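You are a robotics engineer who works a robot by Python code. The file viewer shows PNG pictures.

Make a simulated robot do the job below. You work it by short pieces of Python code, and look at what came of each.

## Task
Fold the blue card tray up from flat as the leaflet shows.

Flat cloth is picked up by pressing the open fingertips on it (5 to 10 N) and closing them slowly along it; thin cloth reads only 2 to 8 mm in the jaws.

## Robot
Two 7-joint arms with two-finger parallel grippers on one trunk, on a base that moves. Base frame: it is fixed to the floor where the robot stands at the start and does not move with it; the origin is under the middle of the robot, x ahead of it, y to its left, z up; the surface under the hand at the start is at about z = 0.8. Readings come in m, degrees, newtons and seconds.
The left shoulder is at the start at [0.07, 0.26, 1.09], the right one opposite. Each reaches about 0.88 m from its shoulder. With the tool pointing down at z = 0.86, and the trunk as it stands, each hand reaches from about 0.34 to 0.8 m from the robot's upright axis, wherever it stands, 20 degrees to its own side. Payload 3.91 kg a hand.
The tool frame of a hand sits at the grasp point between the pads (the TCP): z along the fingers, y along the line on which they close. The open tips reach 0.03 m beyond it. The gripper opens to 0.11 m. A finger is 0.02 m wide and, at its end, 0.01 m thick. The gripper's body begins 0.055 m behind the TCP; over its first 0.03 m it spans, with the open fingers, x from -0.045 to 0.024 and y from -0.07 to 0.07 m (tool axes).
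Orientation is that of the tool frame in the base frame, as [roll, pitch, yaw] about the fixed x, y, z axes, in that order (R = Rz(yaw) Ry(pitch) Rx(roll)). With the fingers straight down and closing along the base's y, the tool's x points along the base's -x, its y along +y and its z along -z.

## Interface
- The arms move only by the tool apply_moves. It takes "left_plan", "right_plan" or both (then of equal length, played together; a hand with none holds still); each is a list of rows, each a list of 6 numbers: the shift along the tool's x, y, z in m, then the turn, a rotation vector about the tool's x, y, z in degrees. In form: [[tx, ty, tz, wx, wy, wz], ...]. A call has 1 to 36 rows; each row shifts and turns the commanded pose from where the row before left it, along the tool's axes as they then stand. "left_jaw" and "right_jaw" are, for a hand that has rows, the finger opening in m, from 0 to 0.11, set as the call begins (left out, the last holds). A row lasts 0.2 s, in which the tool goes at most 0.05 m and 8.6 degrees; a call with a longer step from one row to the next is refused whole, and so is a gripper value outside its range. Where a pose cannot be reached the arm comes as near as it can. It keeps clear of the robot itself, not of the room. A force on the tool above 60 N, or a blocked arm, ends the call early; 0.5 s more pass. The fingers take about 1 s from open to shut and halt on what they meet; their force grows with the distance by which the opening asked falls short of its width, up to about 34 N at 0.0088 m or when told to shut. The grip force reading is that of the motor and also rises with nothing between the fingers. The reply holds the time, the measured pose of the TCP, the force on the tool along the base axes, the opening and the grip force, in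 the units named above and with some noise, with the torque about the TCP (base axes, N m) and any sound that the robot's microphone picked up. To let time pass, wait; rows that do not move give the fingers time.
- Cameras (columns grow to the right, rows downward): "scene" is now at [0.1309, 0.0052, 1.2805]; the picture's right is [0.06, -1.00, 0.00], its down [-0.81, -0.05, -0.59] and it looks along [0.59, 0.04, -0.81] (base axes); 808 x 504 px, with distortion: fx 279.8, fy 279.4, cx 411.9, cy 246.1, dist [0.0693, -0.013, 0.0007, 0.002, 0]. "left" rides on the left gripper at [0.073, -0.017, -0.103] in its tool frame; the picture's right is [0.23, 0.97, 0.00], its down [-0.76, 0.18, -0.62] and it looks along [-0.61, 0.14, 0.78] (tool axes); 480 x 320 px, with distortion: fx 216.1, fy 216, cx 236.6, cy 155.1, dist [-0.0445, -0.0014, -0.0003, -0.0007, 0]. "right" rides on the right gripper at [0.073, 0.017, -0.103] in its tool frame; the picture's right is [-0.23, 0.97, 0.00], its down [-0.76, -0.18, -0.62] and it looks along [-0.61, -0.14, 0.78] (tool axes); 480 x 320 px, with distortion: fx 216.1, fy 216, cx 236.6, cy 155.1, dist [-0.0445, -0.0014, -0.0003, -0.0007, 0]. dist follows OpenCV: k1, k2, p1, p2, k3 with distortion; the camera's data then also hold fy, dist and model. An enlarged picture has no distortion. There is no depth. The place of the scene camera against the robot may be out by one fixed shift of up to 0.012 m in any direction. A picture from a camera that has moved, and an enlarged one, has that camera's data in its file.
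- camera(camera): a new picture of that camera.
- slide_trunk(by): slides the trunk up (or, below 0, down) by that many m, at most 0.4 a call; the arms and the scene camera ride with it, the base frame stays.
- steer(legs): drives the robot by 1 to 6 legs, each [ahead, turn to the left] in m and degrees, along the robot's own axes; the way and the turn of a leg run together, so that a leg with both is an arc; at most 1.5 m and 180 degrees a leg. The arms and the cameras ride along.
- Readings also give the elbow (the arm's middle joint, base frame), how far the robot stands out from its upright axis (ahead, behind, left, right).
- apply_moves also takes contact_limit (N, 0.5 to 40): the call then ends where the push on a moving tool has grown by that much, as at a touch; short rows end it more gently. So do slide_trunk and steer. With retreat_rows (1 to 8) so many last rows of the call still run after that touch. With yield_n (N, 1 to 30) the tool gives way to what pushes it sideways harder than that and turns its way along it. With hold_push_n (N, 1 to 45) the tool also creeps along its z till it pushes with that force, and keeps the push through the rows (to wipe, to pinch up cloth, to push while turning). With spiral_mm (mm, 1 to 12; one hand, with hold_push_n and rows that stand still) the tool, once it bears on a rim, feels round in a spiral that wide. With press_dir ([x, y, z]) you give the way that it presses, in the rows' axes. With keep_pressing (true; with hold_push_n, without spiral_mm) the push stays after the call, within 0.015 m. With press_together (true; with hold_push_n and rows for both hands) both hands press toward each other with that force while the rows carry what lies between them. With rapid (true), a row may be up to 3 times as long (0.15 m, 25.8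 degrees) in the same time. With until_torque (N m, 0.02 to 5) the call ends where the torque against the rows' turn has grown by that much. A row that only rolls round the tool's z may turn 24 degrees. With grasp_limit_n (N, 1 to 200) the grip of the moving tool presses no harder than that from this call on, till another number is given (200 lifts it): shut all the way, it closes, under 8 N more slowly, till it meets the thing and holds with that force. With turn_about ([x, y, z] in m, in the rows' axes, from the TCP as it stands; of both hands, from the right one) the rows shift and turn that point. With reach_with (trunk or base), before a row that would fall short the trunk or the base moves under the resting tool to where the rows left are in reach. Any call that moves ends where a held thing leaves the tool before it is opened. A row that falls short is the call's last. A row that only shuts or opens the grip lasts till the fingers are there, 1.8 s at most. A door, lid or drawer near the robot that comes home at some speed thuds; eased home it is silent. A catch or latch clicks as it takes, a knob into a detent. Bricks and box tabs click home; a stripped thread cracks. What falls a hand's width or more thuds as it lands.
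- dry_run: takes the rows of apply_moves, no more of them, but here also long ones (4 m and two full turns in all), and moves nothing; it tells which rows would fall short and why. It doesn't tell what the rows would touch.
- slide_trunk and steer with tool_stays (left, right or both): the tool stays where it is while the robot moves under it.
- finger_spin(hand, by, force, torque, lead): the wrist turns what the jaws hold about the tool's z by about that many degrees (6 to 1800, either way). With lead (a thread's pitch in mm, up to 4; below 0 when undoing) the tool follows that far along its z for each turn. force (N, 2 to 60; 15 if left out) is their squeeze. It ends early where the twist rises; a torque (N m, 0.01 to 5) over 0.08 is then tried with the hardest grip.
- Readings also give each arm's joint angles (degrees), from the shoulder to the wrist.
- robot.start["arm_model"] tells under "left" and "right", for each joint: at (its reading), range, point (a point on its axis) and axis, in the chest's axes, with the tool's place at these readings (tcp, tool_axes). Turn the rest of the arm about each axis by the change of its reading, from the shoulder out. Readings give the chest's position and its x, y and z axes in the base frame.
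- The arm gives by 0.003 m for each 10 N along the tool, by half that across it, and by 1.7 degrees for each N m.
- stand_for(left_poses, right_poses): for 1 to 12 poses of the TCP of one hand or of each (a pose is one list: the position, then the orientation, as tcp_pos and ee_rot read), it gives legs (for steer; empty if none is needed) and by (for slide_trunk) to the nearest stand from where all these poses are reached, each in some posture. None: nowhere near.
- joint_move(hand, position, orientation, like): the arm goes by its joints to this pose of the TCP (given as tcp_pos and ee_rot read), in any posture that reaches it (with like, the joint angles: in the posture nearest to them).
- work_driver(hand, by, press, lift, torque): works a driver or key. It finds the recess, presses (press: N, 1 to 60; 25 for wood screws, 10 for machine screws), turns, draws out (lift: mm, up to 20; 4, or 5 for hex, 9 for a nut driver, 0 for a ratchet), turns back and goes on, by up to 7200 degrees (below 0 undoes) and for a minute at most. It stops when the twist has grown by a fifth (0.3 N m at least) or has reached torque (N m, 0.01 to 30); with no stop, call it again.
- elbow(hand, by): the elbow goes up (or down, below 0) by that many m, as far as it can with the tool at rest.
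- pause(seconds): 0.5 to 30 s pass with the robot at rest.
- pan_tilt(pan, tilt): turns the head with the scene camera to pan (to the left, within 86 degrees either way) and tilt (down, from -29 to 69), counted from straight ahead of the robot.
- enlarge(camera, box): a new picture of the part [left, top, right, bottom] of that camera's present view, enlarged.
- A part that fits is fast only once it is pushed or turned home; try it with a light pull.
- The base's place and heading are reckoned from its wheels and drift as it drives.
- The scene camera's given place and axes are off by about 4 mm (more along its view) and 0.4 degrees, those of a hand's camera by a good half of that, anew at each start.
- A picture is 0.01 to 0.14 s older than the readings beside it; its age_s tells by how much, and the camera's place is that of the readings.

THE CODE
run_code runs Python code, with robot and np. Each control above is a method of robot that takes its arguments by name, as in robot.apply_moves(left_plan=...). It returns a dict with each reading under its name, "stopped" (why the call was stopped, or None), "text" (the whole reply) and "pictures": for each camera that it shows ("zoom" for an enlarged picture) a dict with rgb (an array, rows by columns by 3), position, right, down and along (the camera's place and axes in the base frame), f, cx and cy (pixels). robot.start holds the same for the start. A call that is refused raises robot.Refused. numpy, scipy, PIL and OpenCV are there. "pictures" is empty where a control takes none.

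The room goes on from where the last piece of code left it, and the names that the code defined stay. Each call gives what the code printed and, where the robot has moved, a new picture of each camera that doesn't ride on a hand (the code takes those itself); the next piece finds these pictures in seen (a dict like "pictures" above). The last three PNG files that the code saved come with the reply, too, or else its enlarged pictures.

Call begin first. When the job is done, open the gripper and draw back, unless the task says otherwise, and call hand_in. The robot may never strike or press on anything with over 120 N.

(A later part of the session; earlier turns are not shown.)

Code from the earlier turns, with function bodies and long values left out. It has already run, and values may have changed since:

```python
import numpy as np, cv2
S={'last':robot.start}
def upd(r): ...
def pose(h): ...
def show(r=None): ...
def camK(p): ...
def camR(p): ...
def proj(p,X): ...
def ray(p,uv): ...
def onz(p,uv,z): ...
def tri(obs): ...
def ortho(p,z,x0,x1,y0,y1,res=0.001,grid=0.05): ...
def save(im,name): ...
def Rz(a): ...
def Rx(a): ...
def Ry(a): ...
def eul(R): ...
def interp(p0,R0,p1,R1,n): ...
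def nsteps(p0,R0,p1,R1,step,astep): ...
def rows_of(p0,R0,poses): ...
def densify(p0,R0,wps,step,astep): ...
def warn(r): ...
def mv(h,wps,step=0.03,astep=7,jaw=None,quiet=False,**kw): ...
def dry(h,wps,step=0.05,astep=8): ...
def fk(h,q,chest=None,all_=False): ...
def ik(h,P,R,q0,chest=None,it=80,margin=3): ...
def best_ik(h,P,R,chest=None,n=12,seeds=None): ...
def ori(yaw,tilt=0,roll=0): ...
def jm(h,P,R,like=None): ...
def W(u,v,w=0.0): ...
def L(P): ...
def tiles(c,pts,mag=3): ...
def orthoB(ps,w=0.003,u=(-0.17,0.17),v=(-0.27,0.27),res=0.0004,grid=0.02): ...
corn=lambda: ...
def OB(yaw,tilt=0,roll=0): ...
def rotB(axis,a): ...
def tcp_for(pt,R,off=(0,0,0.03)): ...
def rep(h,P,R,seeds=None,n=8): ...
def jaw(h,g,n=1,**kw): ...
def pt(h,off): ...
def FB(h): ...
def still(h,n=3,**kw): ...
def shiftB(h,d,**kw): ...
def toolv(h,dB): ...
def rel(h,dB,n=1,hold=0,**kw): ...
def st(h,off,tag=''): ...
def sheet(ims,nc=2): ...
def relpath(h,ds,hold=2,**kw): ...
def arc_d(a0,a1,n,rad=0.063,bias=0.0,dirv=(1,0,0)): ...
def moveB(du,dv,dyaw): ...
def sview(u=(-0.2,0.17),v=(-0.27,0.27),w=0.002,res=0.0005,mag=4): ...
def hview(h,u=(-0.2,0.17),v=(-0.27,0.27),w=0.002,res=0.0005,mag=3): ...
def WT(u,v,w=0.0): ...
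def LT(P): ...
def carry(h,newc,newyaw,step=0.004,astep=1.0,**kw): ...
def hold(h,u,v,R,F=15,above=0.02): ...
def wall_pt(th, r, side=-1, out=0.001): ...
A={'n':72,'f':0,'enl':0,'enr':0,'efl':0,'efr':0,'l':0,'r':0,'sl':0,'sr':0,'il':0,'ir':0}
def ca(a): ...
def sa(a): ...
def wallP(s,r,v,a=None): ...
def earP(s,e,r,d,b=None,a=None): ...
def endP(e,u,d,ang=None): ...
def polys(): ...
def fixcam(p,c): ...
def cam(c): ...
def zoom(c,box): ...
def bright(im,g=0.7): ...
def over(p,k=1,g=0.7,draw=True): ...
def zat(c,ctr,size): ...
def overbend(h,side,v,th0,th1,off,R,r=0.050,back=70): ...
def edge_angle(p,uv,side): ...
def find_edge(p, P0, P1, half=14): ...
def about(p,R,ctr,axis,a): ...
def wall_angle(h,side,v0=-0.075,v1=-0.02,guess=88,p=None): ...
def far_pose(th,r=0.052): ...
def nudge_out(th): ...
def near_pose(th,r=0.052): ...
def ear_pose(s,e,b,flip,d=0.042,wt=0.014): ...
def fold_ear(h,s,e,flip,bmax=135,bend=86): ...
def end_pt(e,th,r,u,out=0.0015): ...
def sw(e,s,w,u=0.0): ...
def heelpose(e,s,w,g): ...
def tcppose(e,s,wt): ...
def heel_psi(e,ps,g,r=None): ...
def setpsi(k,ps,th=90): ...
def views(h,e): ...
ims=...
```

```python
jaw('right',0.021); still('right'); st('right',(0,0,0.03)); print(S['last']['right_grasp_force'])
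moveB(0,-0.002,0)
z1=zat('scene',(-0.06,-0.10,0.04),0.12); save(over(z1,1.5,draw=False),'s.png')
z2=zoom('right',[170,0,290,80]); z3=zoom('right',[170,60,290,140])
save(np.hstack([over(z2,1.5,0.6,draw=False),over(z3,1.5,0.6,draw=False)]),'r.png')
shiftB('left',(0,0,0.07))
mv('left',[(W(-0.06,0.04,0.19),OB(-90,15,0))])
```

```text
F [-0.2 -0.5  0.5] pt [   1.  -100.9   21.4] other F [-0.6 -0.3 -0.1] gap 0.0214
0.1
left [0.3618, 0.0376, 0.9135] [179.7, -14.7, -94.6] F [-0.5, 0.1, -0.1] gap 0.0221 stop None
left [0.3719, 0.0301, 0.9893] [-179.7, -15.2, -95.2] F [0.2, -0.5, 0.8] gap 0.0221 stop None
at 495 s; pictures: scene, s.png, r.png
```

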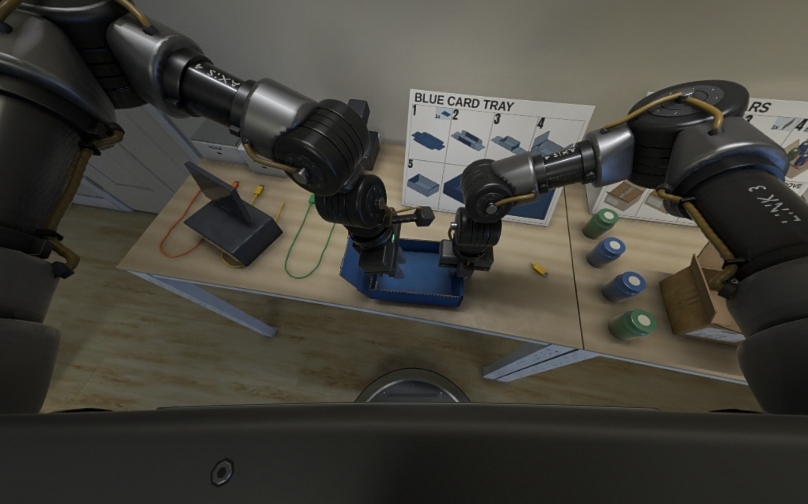

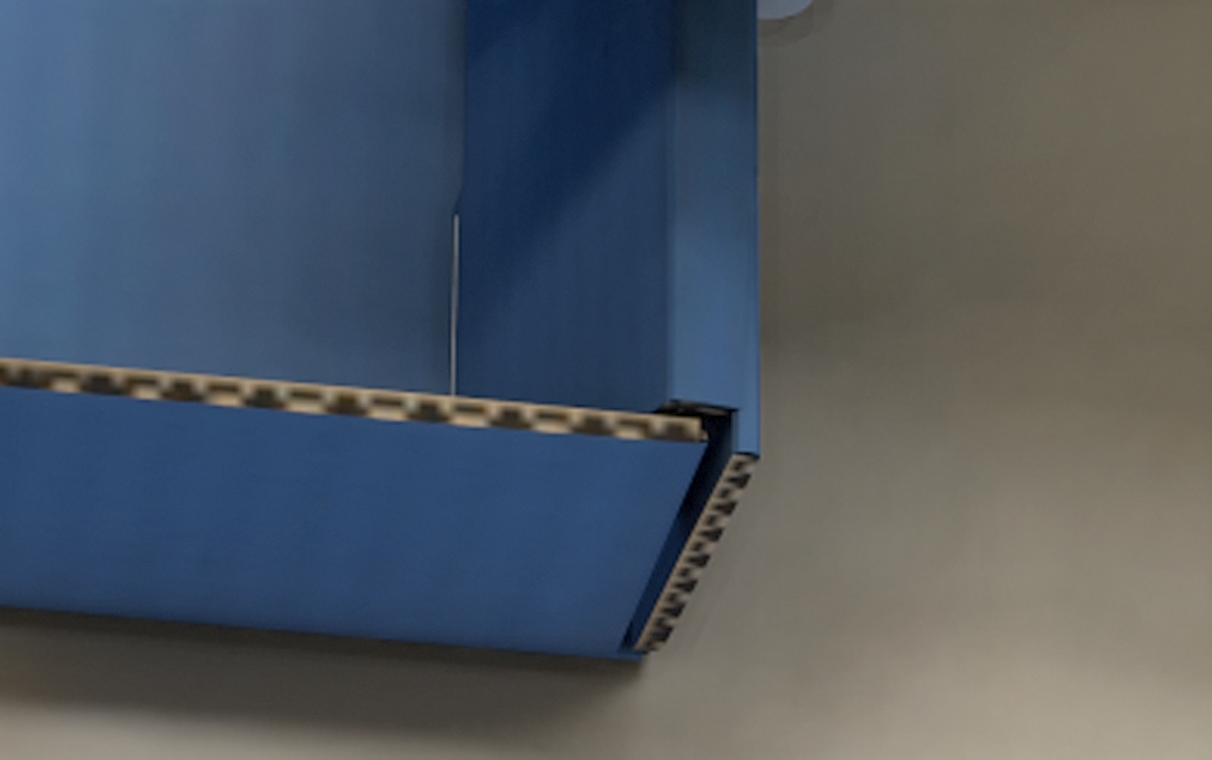

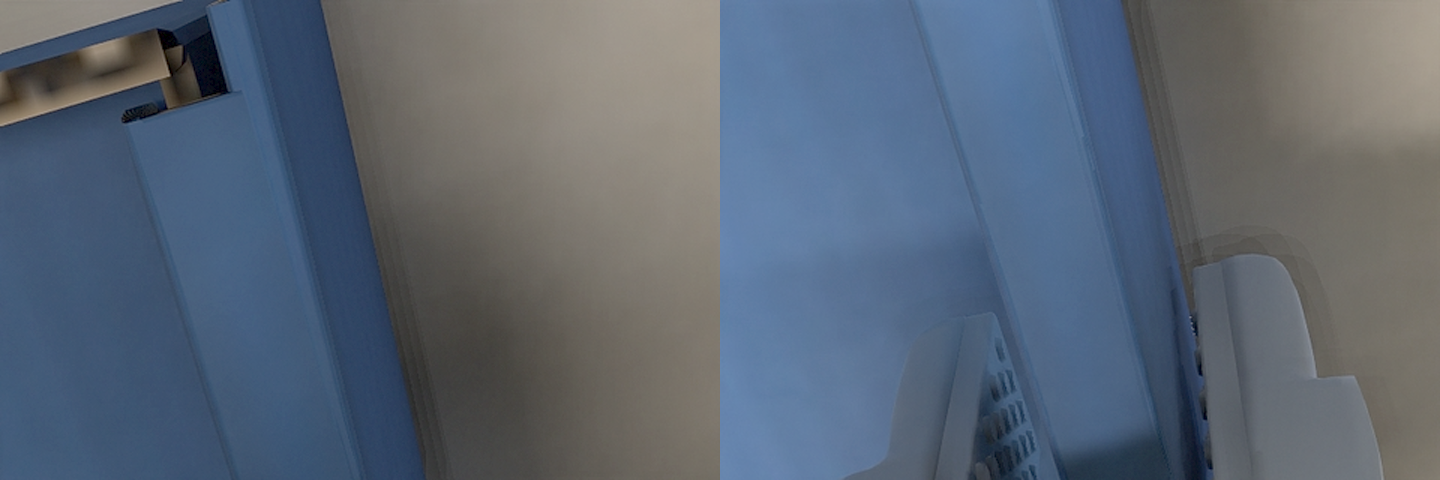

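```python
jaw('right',0.031)
rel('right',(0,0.0035,0),n=2,hold=2); st('right',(0,0,0.03))
rel('right',(0,0,-0.019),n=12,contact_limit=4); still('right'); st('right',(0,0,0.03))
ims=views('right',-1)
save(sheet(ims),'r.png')
```

```text
F [1.1 0.8 0.1] pt [  0.1 -96.9  20.3] other F [-0.1  0.6  0.4] gap 0.0311
 F [-0.1  0.4  0.3] pt [  0.7 -94.1   2.7] other F [0.1 0.  0. ] gap 0.0311
at 500 s; pictures: scene, r.png
```

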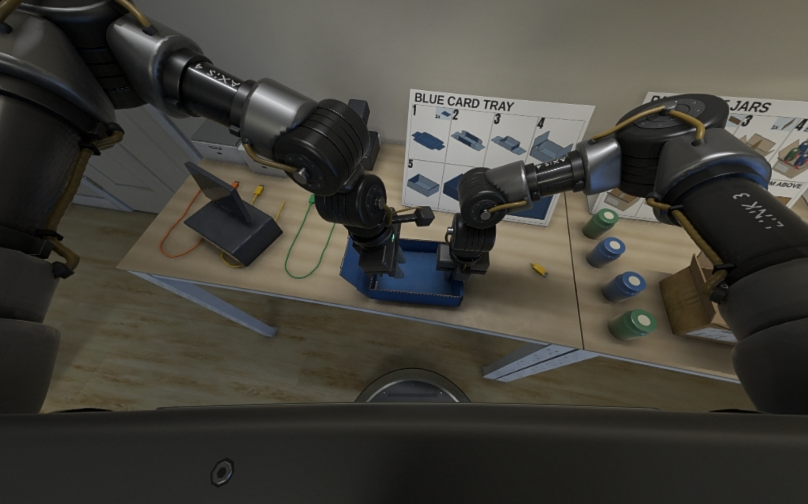

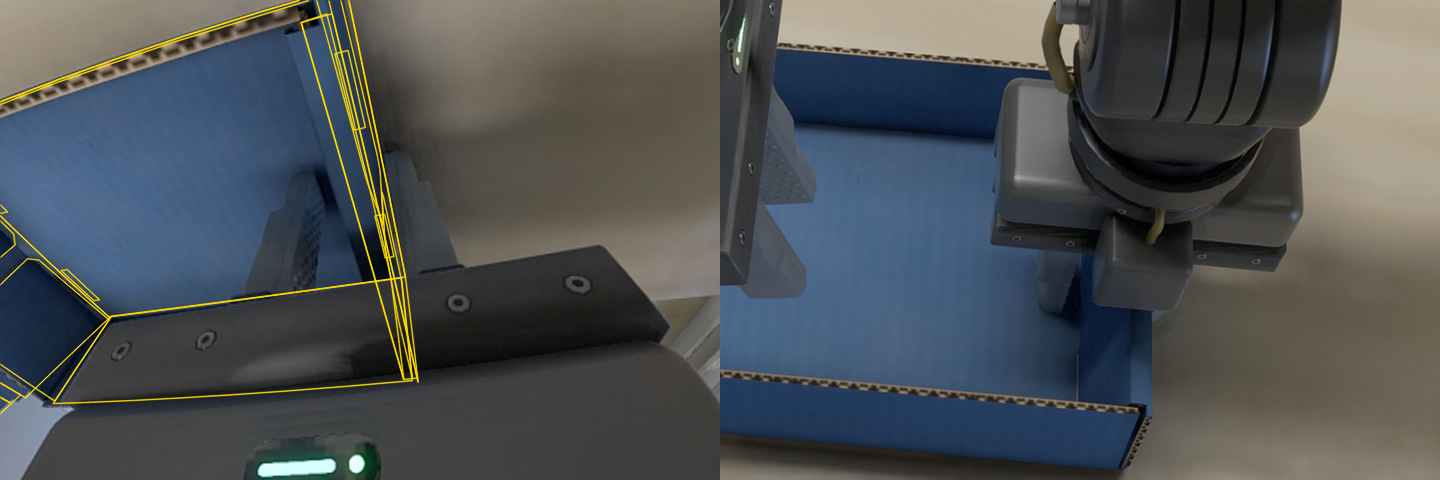

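```python
rel('right',(0,-0.001,0.0013),hold=3); st('right',(0,0,0.03))
r=jaw('right',0.018,grasp_limit_n=30); r=still('right'); st('right',(0,0,0.03)); print(r['right_grasp_force'])
r=jaw('right',0.002,grasp_limit_n=30); r=still('right',5); st('right',(0,0,0.03)); print(r['right_grasp_force'])
ims=views('right',-1)
save(sheet(ims),'r.png')
```

```text
F [-0.2  0.7 -0.7] pt [ -0.8 -94.8   2.2] other F [-0.1  0.1  0.3] gap 0.0311
 F [ 0.3 -0.4  0.9] pt [ -0.3 -94.9   2.1] other F [-0.4  0.2 -0.1] gap 0.0205
8.9
 F [ 0.2 -0.3  1.6] pt [  0.3 -96.8   3.3] other F [-0.7  0.2  0.7] gap 0.0089
34.0
at 505 s; pictures: scene, r.png
```

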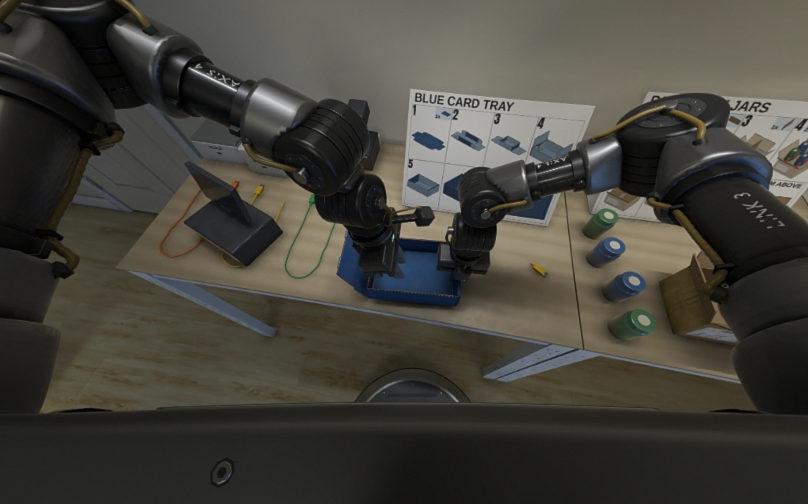

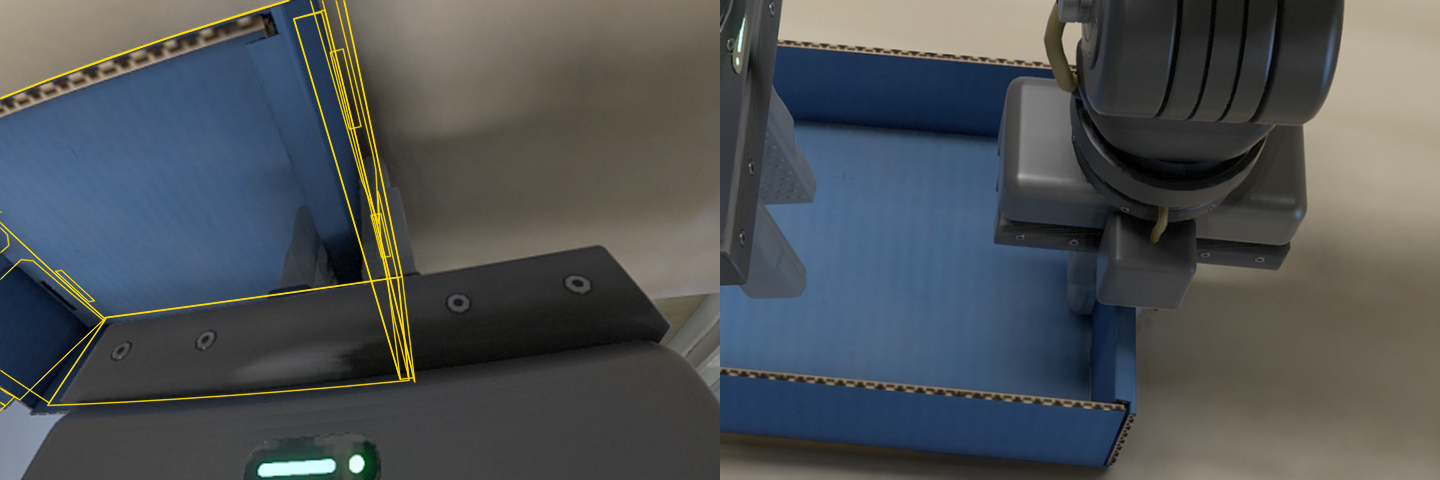

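```python
print(S['last']['text'])
LOG=[]
def upd(r):
    if 'left_tcp_pos' in r: S['last']=r
    LOG.append(r['text'])
    for l in r['text'].split('\n'):
        if any(k in l.lower() for k in('sound','click','heard','thud','crack')): print('  SOUND',l)
    return r
jaw('right',0.03); still('right',5); st('right',(0,0,0.03))
ims=views('right',-1)
shiftB('right',(0,0,0.085)); moveB(0,0.008,0); setpsi('r',180)
mv('right',[(W(0.0,-0.15,0.17),OB(0))])
ims+=views('right',-1)
save(sheet(ims),'r.png')
save(over(zat('scene',(0,-0.09,0.03),0.2),1.5,0.6,draw=False),'s.png')
```

```text
time: 505.4
left_tcp_pos: [0.3718, 0.0302, 0.9894]
left_ee_rot: [-179.6, -15.2, -95.2]
left_contact_force: [-0.7, 0.3, 0.7]
left_mean force: [-0.11, 0.13, 0.24]
left_moment: [0.03, 0.01, -0.01]
left_finger_gap: 0.0221
left_grasp_force: 0.1
left_joint angles: [98.3, 11.6, -110.6, 125.2, -55.2, -8.3, -75.4]
left_elbow: [0.4448, 0.3093, 1.3293]
right_tcp_pos: [0.4206, -0.1128, 0.8333]
right_ee_rot: [-178.8, 0.2, -5.0]
right_contact_force: [0.2, -0.3, 1.6]
right_mean force: [0.16, 0.0, 0.26]
right_moment: [-0.02, 0.1, 0.03]
right_finger_gap: 0.0089
right_grasp_force: 34.0
right_joint angles: [79.0, 14.6, -115.8, 103.6, -63.0, -16.7, 2.2]
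right_elbow: [0.4334, -0.3263, 1.201]
right joints allow a turn about the tool's z of: [170.0, -180.0]
trunk travel left (down, up): [-0.799, 0.141]
robot x, y, heading: [0.0006, -0.0007, -0.1]
stands out: [0.52, 0.284, 0.385, 0.397]
chest position: [-0.0003, -0.0008, 1.2863]
chest axes: [[1.0, 0.0, -0.0001], [0.0, 1.0, 0.0], [0.0001, 0.0, 1.0]]
head pan, tilt: [0.1, 59.9]
  SOUND heard: click, click
  ! heard: click, click
 F [-1.2  0.2 -0.2] pt [ -1.7 -96.8   3.3] other F [ 0.9 -0.1 -0.1] gap 0.0297
right [0.4197, -0.1129, 0.9186] [-178.7, 0.2, -5.1] F [-0.3, 0.4, 0.2] gap 0.0297 stop None
right [0.4155, -0.1577, 0.9694] [-179.8, -0.2, -5.1] F [-0.4, -0.6, 0.2] gap 0.0297 stop None
at 509 s; pictures: scene, r.png, s.png
```

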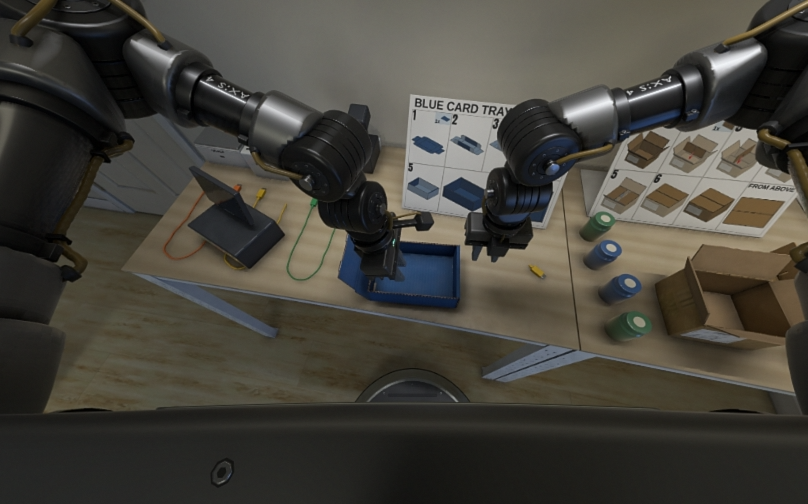

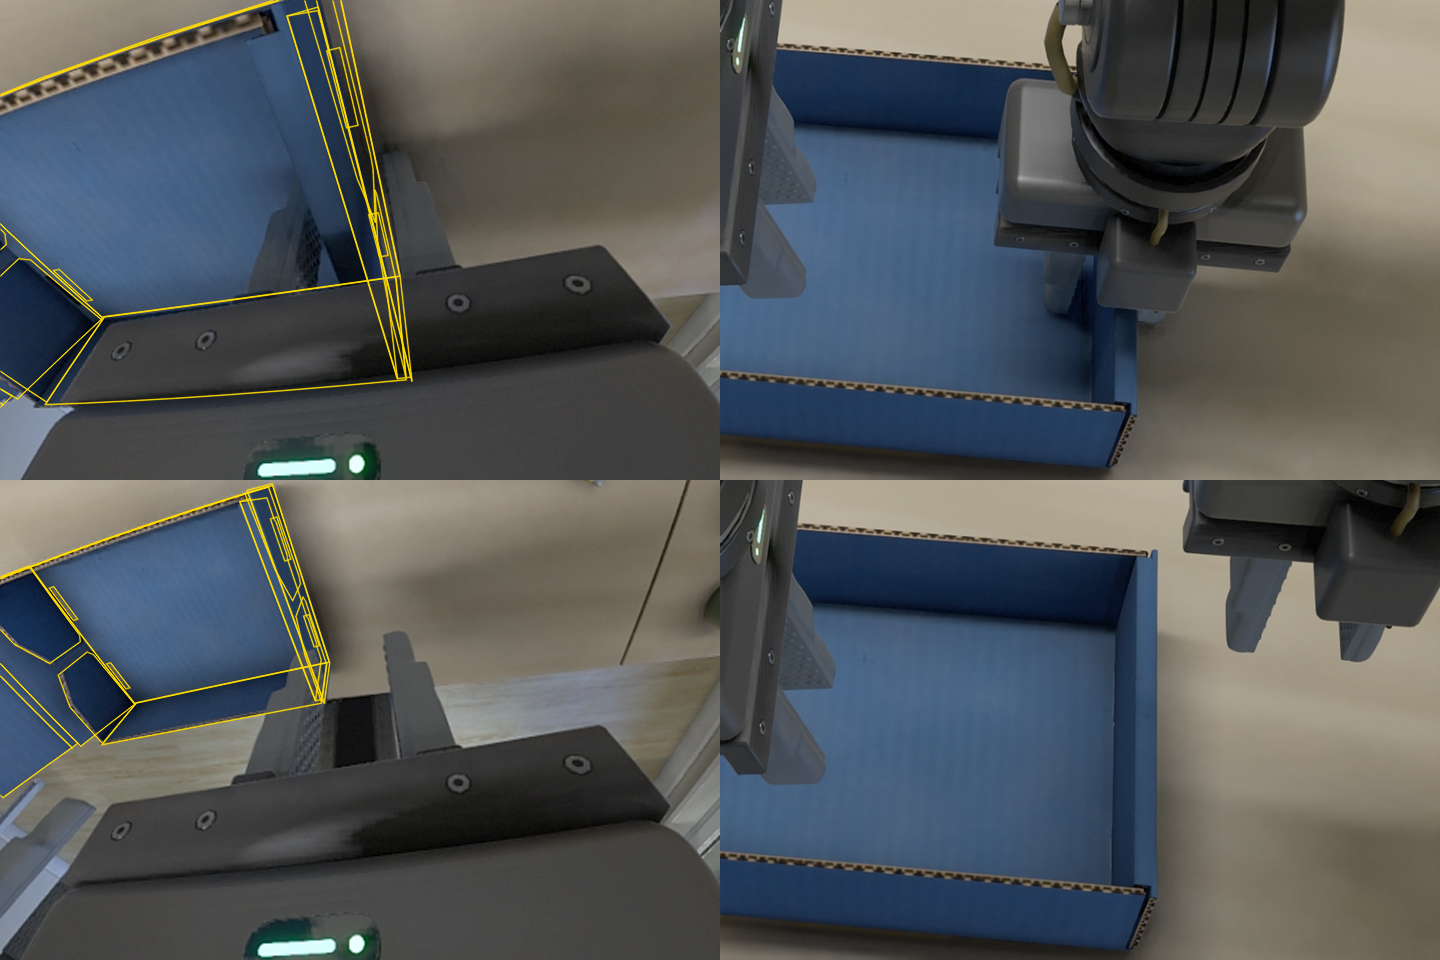

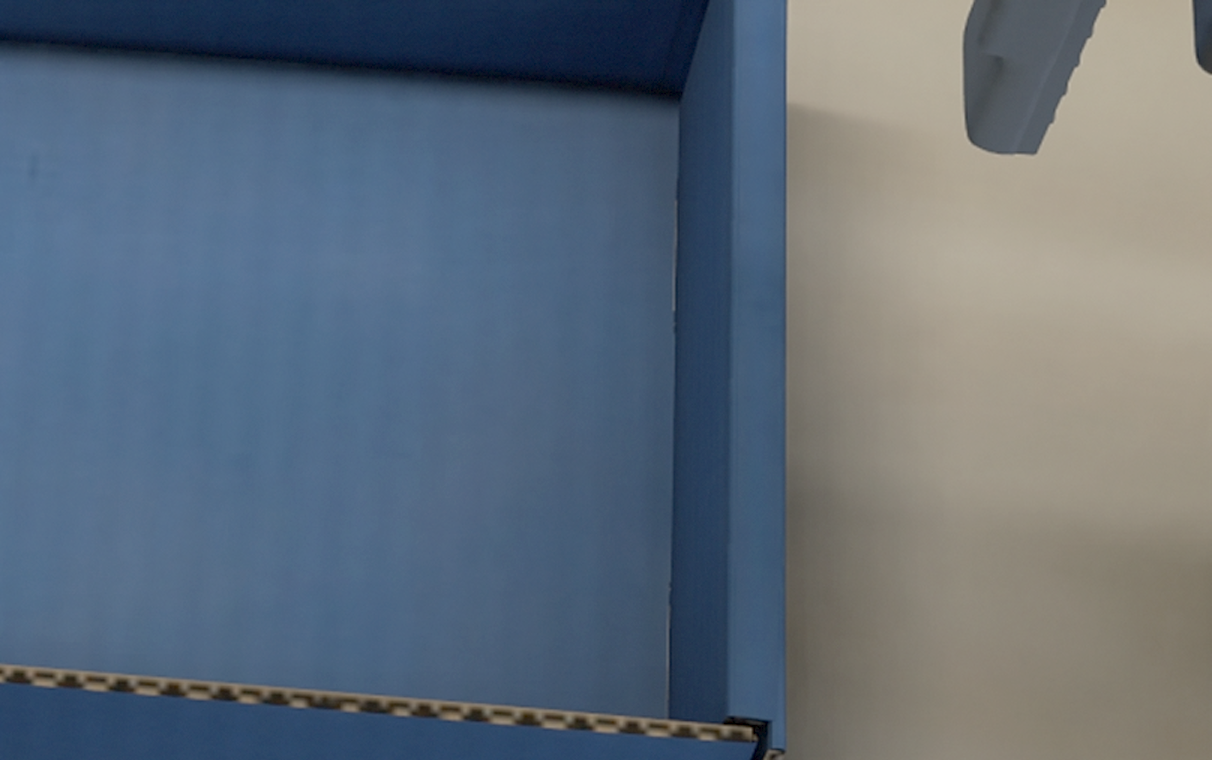

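```python
p,R=heelpose(1,-0.075,0.105,0.05)
mv('left',[(W(-0.04,0.12,0.20),OB(-45,5,0)),(p+[0,0,0.065],R)],jaw=0.05,grasp_limit_n=200)
pa=zat('scene',(0,0.0,0.04),0.42); save(over(pa,1.5),'s.png')
mv('left',[(p,R)],step=0.01,contact_limit=3)
save(over(cam('left'),2),'l.png')
```

```text
left [0.4488, 0.2085, 1.0006] [-180.0, 0.4, -5.0] F [-0.5, -0.3, 0.1] gap 0.0503 stop None
left [0.4483, 0.2109, 0.9367] [-179.7, 0.0, -5.2] F [-0.2, -0.6, 0.8] gap 0.0503 stop None
at 516 s; pictures: scene, s.png, l.png
```

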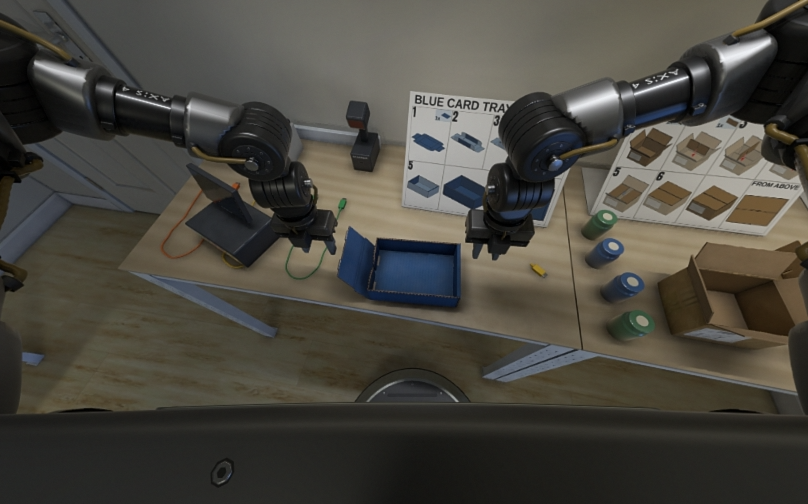

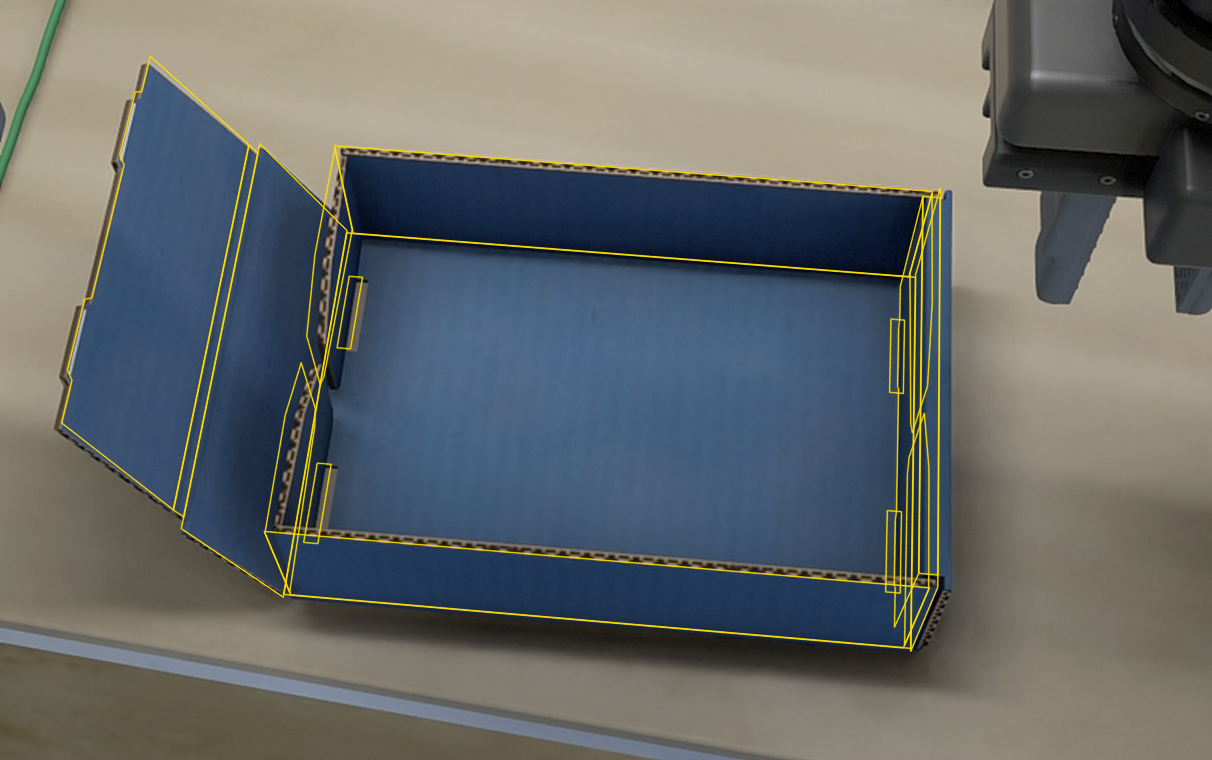

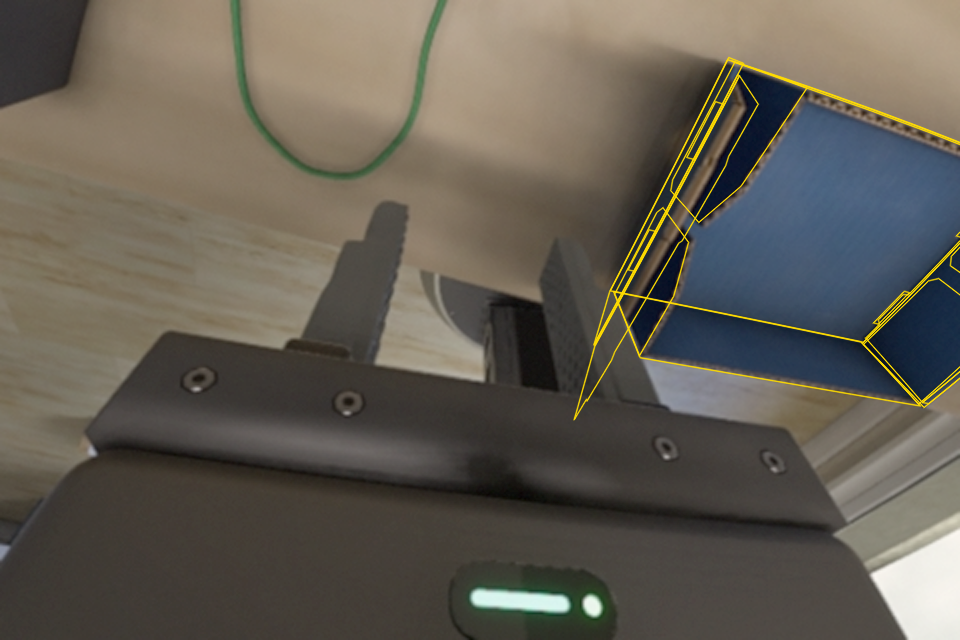

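```python
moveB(0,-0.0015,0); A['l']=64
jaw('right',0.0,grasp_limit_n=200)
RH=OB(90,17,180)
mv('right',[(W(0,-0.10,0.15),OB(-45)),(tcp_for(W(0,-0.05,0.095),RH),RH)])
hold('right',0.0,-0.05,RH,14)
wps=[heelpose(1,-0.131*ca(th)-0.0015,0.131*sa(th)-0.014,0.05) for th in(61,65,70,76,82,88)]
mv('left',wps+[heel_psi(1,ps,0.05) for ps in range(0,46,9)],step=0.008); still('left'); st('left',(0,0,0.03))
setpsi('l',45); ims=views('left',1)
mv('left',[heel_psi(1,ps,0.05) for ps in(54,63,72,81,88)],step=0.006); still('left'); st('left',(0,0,0.03))
setpsi('l',88); ims+=views('left',1)
save(sheet(ims),'r.png')
```

```text
right [0.4225, -0.0675, 0.9236] [179.7, 17.0, -94.9] F [-0.7, 0.4, -0.9] gap 0.0 stop None
hold F [-1.5 -3.5 14. ] pt [  2.2 -50.2   6. ] other F [-0.3 -0.9 -0.5] gap 0.0
left [0.439, 0.1001, 0.9353] [179.7, -0.2, -5.0] F [0.1, 0.9, 2.3] gap 0.0498 stop None
 F [1.1 0.3 1.8] pt [ -0.2 108.9 105.5] other F [-1.  -4.8 16.1] gap 0.0502
left [0.4374, 0.0857, 0.9015] [179.9, 0.1, -5.0] F [-0.7, -0.6, 2.1] gap 0.0507 stop None
 F [-0.2 -1.1  2.7] pt [-0.2 95.2 71.5] other F [-2.1 -1.4 14.1] gap 0.0507
at 532 s; pictures: scene, r.png
```

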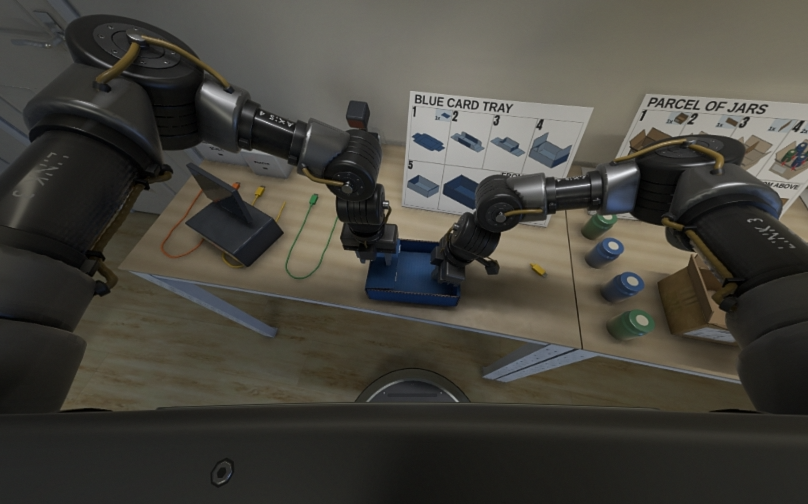

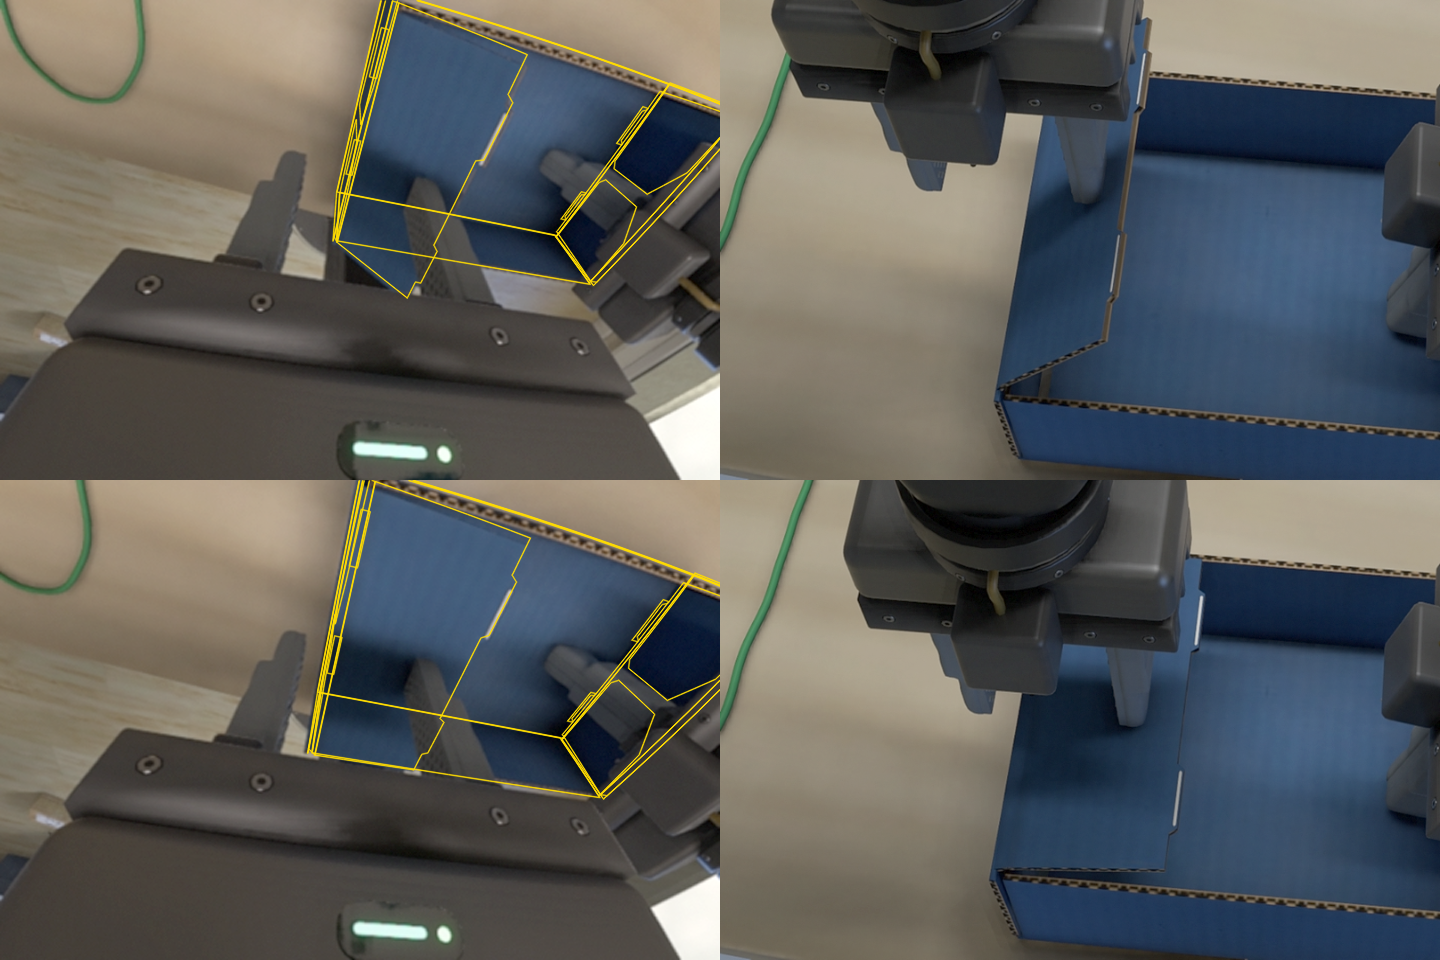

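```python
r=mv('left',[tcppose(1,0.016,0.066),tcppose(1,0.017,0.058),tcppose(1,0.017,0.045)],step=0.003,contact_limit=8); still('left'); st('left',(0,0,0.03))
setpsi('l',122); ims=views('left',1)
if not r['stopped']:
    jaw('left',0.038,grasp_limit_n=25); still('left'); st('left',(0,0,0.03))
    mv('left',[tcppose(1,0.016,0.027)],step=0.003,contact_limit=10); still('left'); st('left',(0,0,0.03))
    setpsi('l',144); ims+=views('left',1)
save(sheet(ims),'r.png')
```

```text
left [0.4368, 0.0834, 0.8756] [-180.0, 0.1, -5.0] F [1.5, 0.0, 0.6] gap 0.0503 stop None
 F [0.  0.  1.4] pt [-0.6 92.9 45.4] other F [-1.1 -1.4 15.3] gap 0.0503
 F [0.4 0.5 1.4] pt [-0.6 93.  45.5] other F [ 0.1 -1.9 15.1] gap 0.0385
  ! stopped in row 5 (left hand): the force on the tool changed by as much as was asked; the commanded pose now lies on the row's line, as far along as the tool got
left [0.4381, 0.0819, 0.8676] [179.8, 0.0, -5.0] F [0.2, -0.2, -0.7] gap 0.0385 stop stopped in row 5 (left hand): the force on the tool changed by as much as was asked; the commanded pose now lies on the row's line, as far along as the tool got
 F [1.9 0.8 2.1] pt [ 0.8 91.6 37.5] other F [-1.5 -3.3 15.1] gap 0.0384
at 539 s; pictures: scene, r.png
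```

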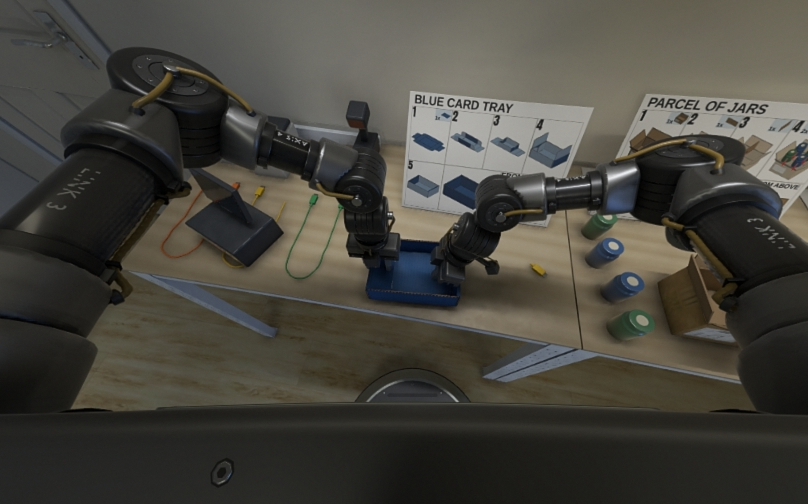

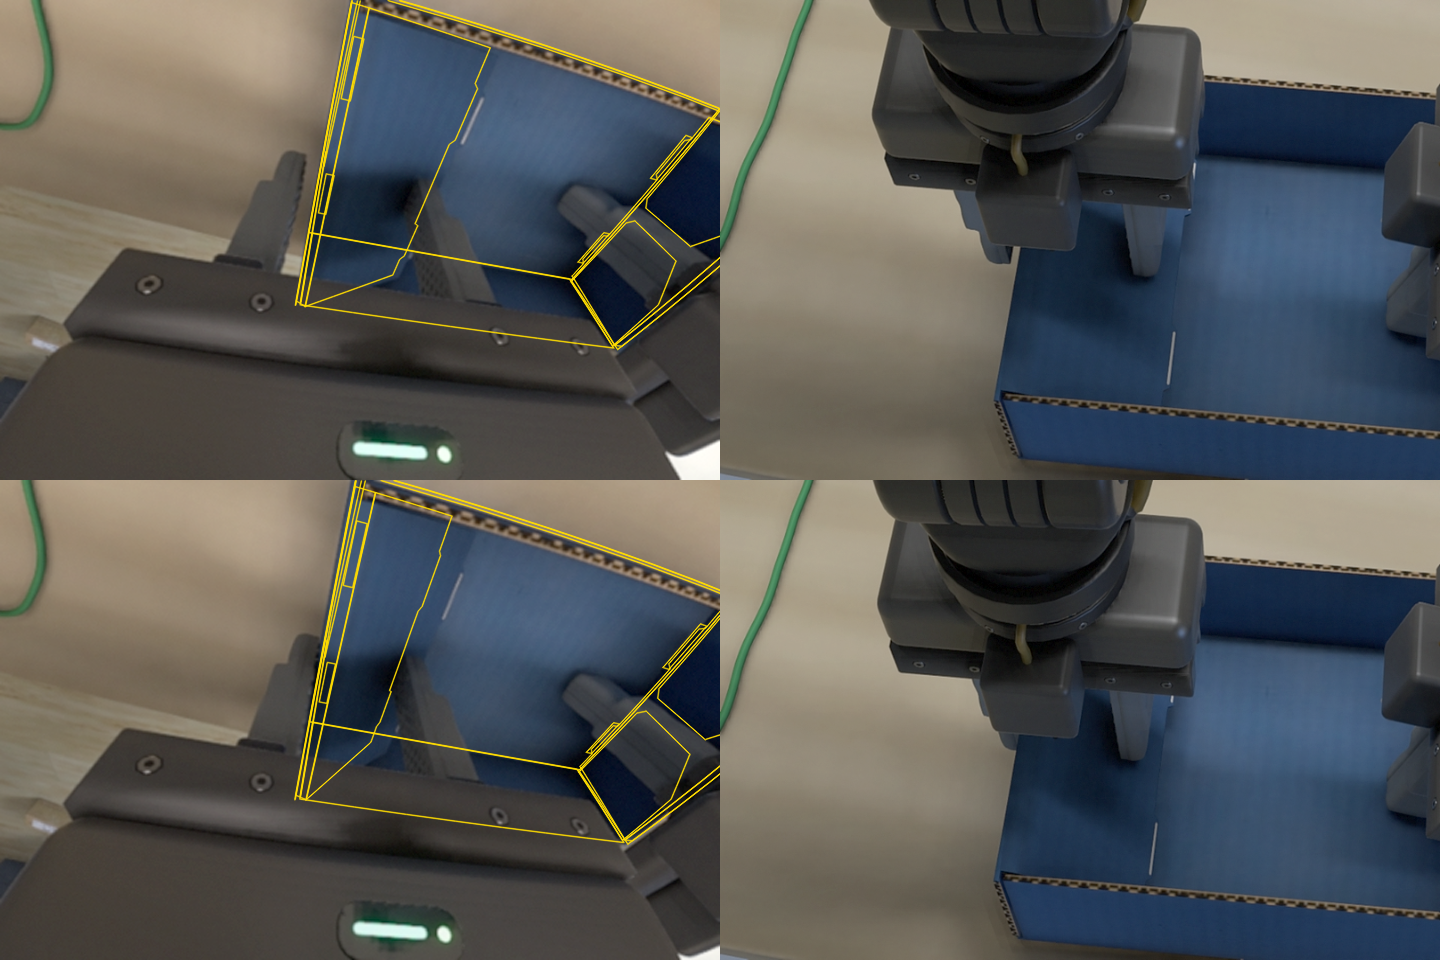

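```python
ims=[]
for g,wt,ps in((0.032,0.037,142),(0.026,0.033,152)):
    r=mv('left',[tcppose(1,g/2-0.0035,wt)],step=0.002,quiet=True,contact_limit=10)
    jaw('left',g); r=still('left'); st('left',(0,0,0.03)); print(r['left_grasp_force'])
    setpsi('l',ps); ims+=views('left',1)
save(sheet(ims),'r.png')
```

```text
F [-0.1 -1.5  1.4] pt [ 0.5 93.8 38.6] other F [-0.6 -1.3 14.6] gap 0.0326
2.1
 F [ 1.2 -2.8  1.1] pt [ 0.8 99.1 31.4] other F [-0.5 -1.2 15.4] gap 0.0263
1.4
at 544 s; pictures: scene, r.png
```

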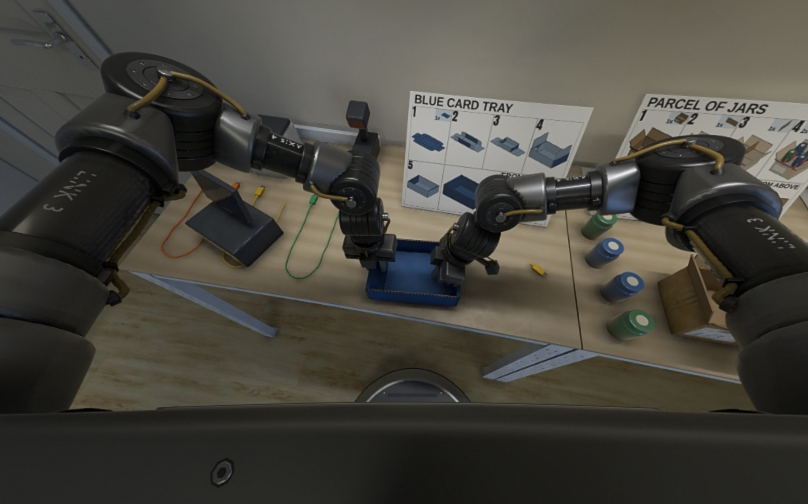

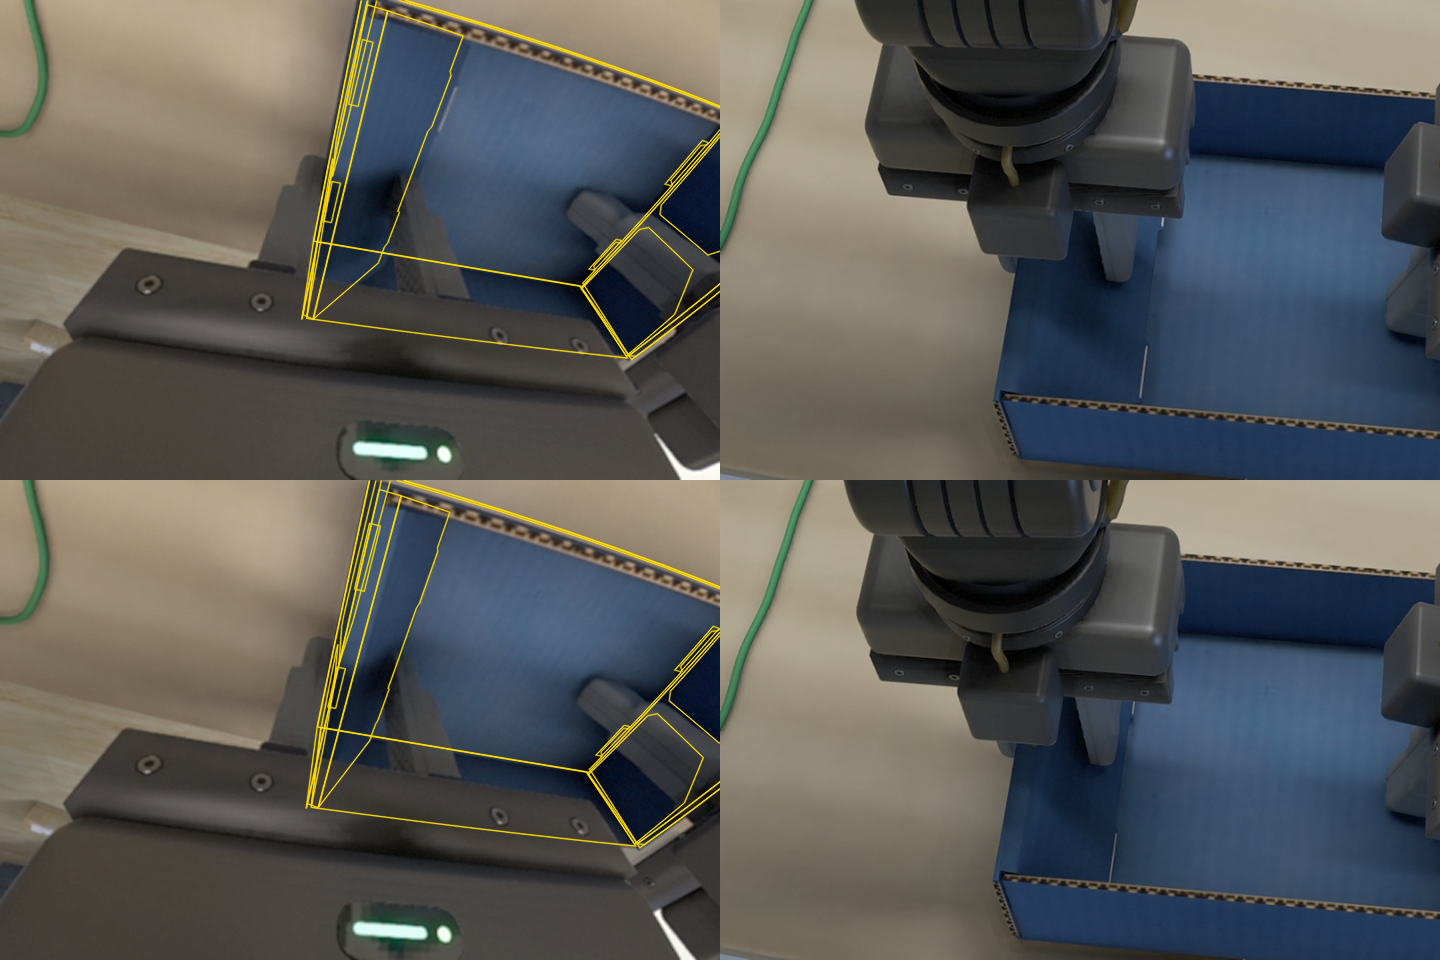

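```python
mv('left',[tcppose(1,0.0095,0.024)],step=0.002,quiet=True,contact_limit=10); still('left'); st('left',(0,0,0.03))
jaw('left',0.031)
mv('left',[tcppose(1,0.0115,0.022)],step=0.002,quiet=True,contact_limit=10); still('left'); st('left',(0,0,0.03))
r=rel('left',(0,0,-0.022),n=14,contact_limit=6); print(r['stopped']); still('left'); st('left',(0,0,0.03))
setpsi('l',161); ims=views('left',1)
save(sheet(ims),'r.png')
```

```text
F [ 0.5 -1.2  1.3] pt [-1.  98.9 24.4] other F [-1.3 -1.1 14.6] gap 0.0262
 F [-0.  -0.9  1.2] pt [-1.1 96.3 22.8] other F [ 0.1 -0.7 15.3] gap 0.0307
stopped in row 14 (left hand): the force on the tool changed by as much as was asked; the commanded pose now lies on the row's line, as far along as the tool got
 F [-0.8 -1.8 -0.8] pt [-0.5 96.9  2.8] other F [-1.1 -0.9 14.7] gap 0.0312
at 553 s; pictures: scene, r.png
```

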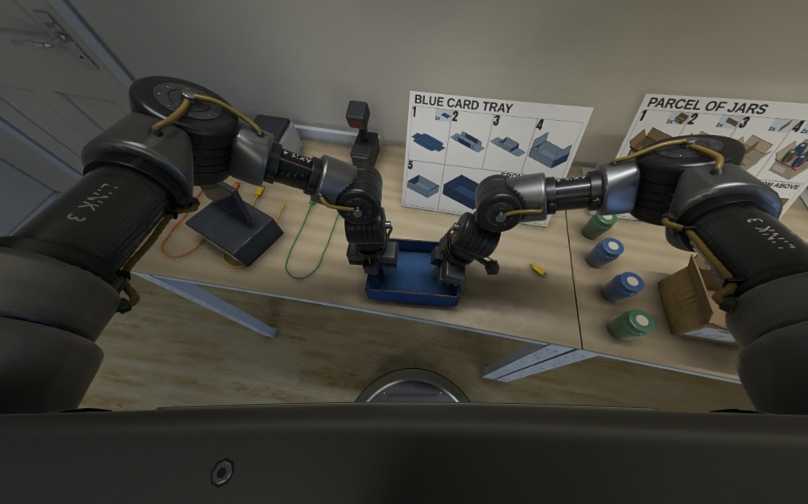

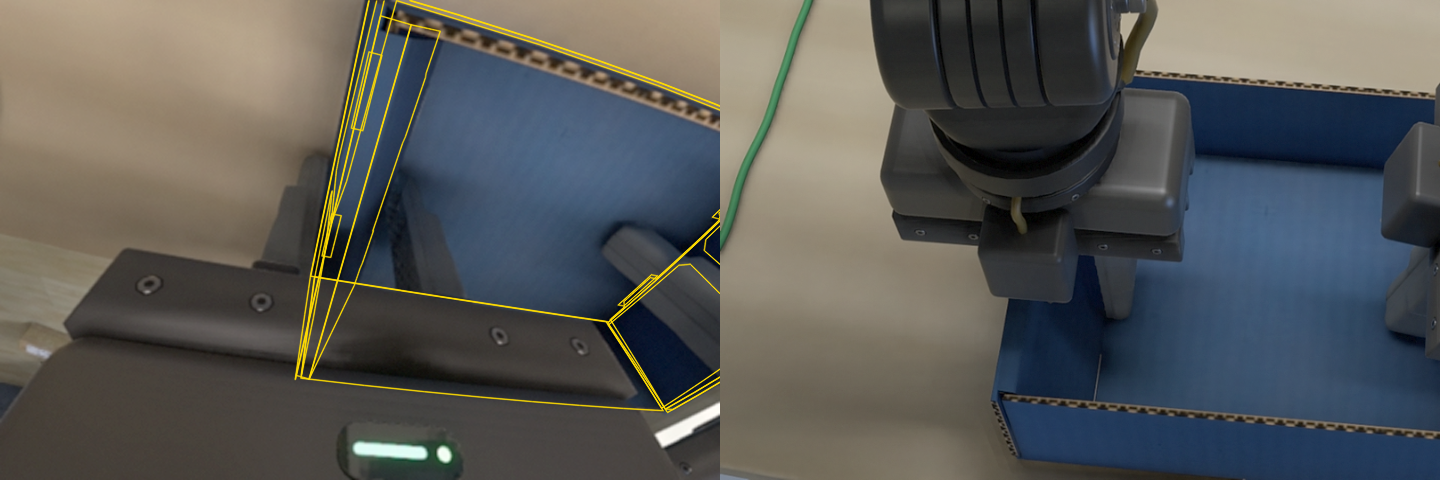

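```python
rel('right',(0,0,0.10),n=6); mv('right',[(W(0.0,-0.2,0.17),OB(-45))])
rel('left',(0,0,0.001),hold=3); st('left',(0,0,0.03))
r=jaw('left',0.024,grasp_limit_n=30); r=still('left'); st('left',(0,0,0.03)); print(r['left_grasp_force'])
r=jaw('left',0.017,grasp_limit_n=30); r=still('left'); st('left',(0,0,0.03)); print(r['left_grasp_force'])
r=jaw('left',0.002,grasp_limit_n=30); r=still('left',5); st('left',(0,0,0.03)); print(r['left_grasp_force'])
moveB(0,-0.010,0); setpsi('l',180)
ims=views('left',1)
save(sheet(ims),'r.png')
```

```text
right [0.4127, -0.2088, 0.9705] [180.0, 0.0, -50.0] F [-0.1, -0.5, -0.1] gap 0.0 stop None
 F [-0.8  0.5  0.4] pt [-0.5 97.3  2.4] other F [-0.2  0.3 -0.3] gap 0.031
 F [-1.5  0.5  1.7] pt [-0.4 97.2  3.7] other F [-0.3 -0.6 -0.1] gap 0.0265
12.3
 F [-0.2 -0.   0.8] pt [-0.2 97.2  4.2] other F [-0.8  0.1  0.6] gap 0.0209
13.9
 F [-0.4 -0.2  0.4] pt [-0.3 97.7  3.1] other F [ 0.2  0.3 -0.4] gap 0.0086
29.6
at 562 s; pictures: scene, r.png
```

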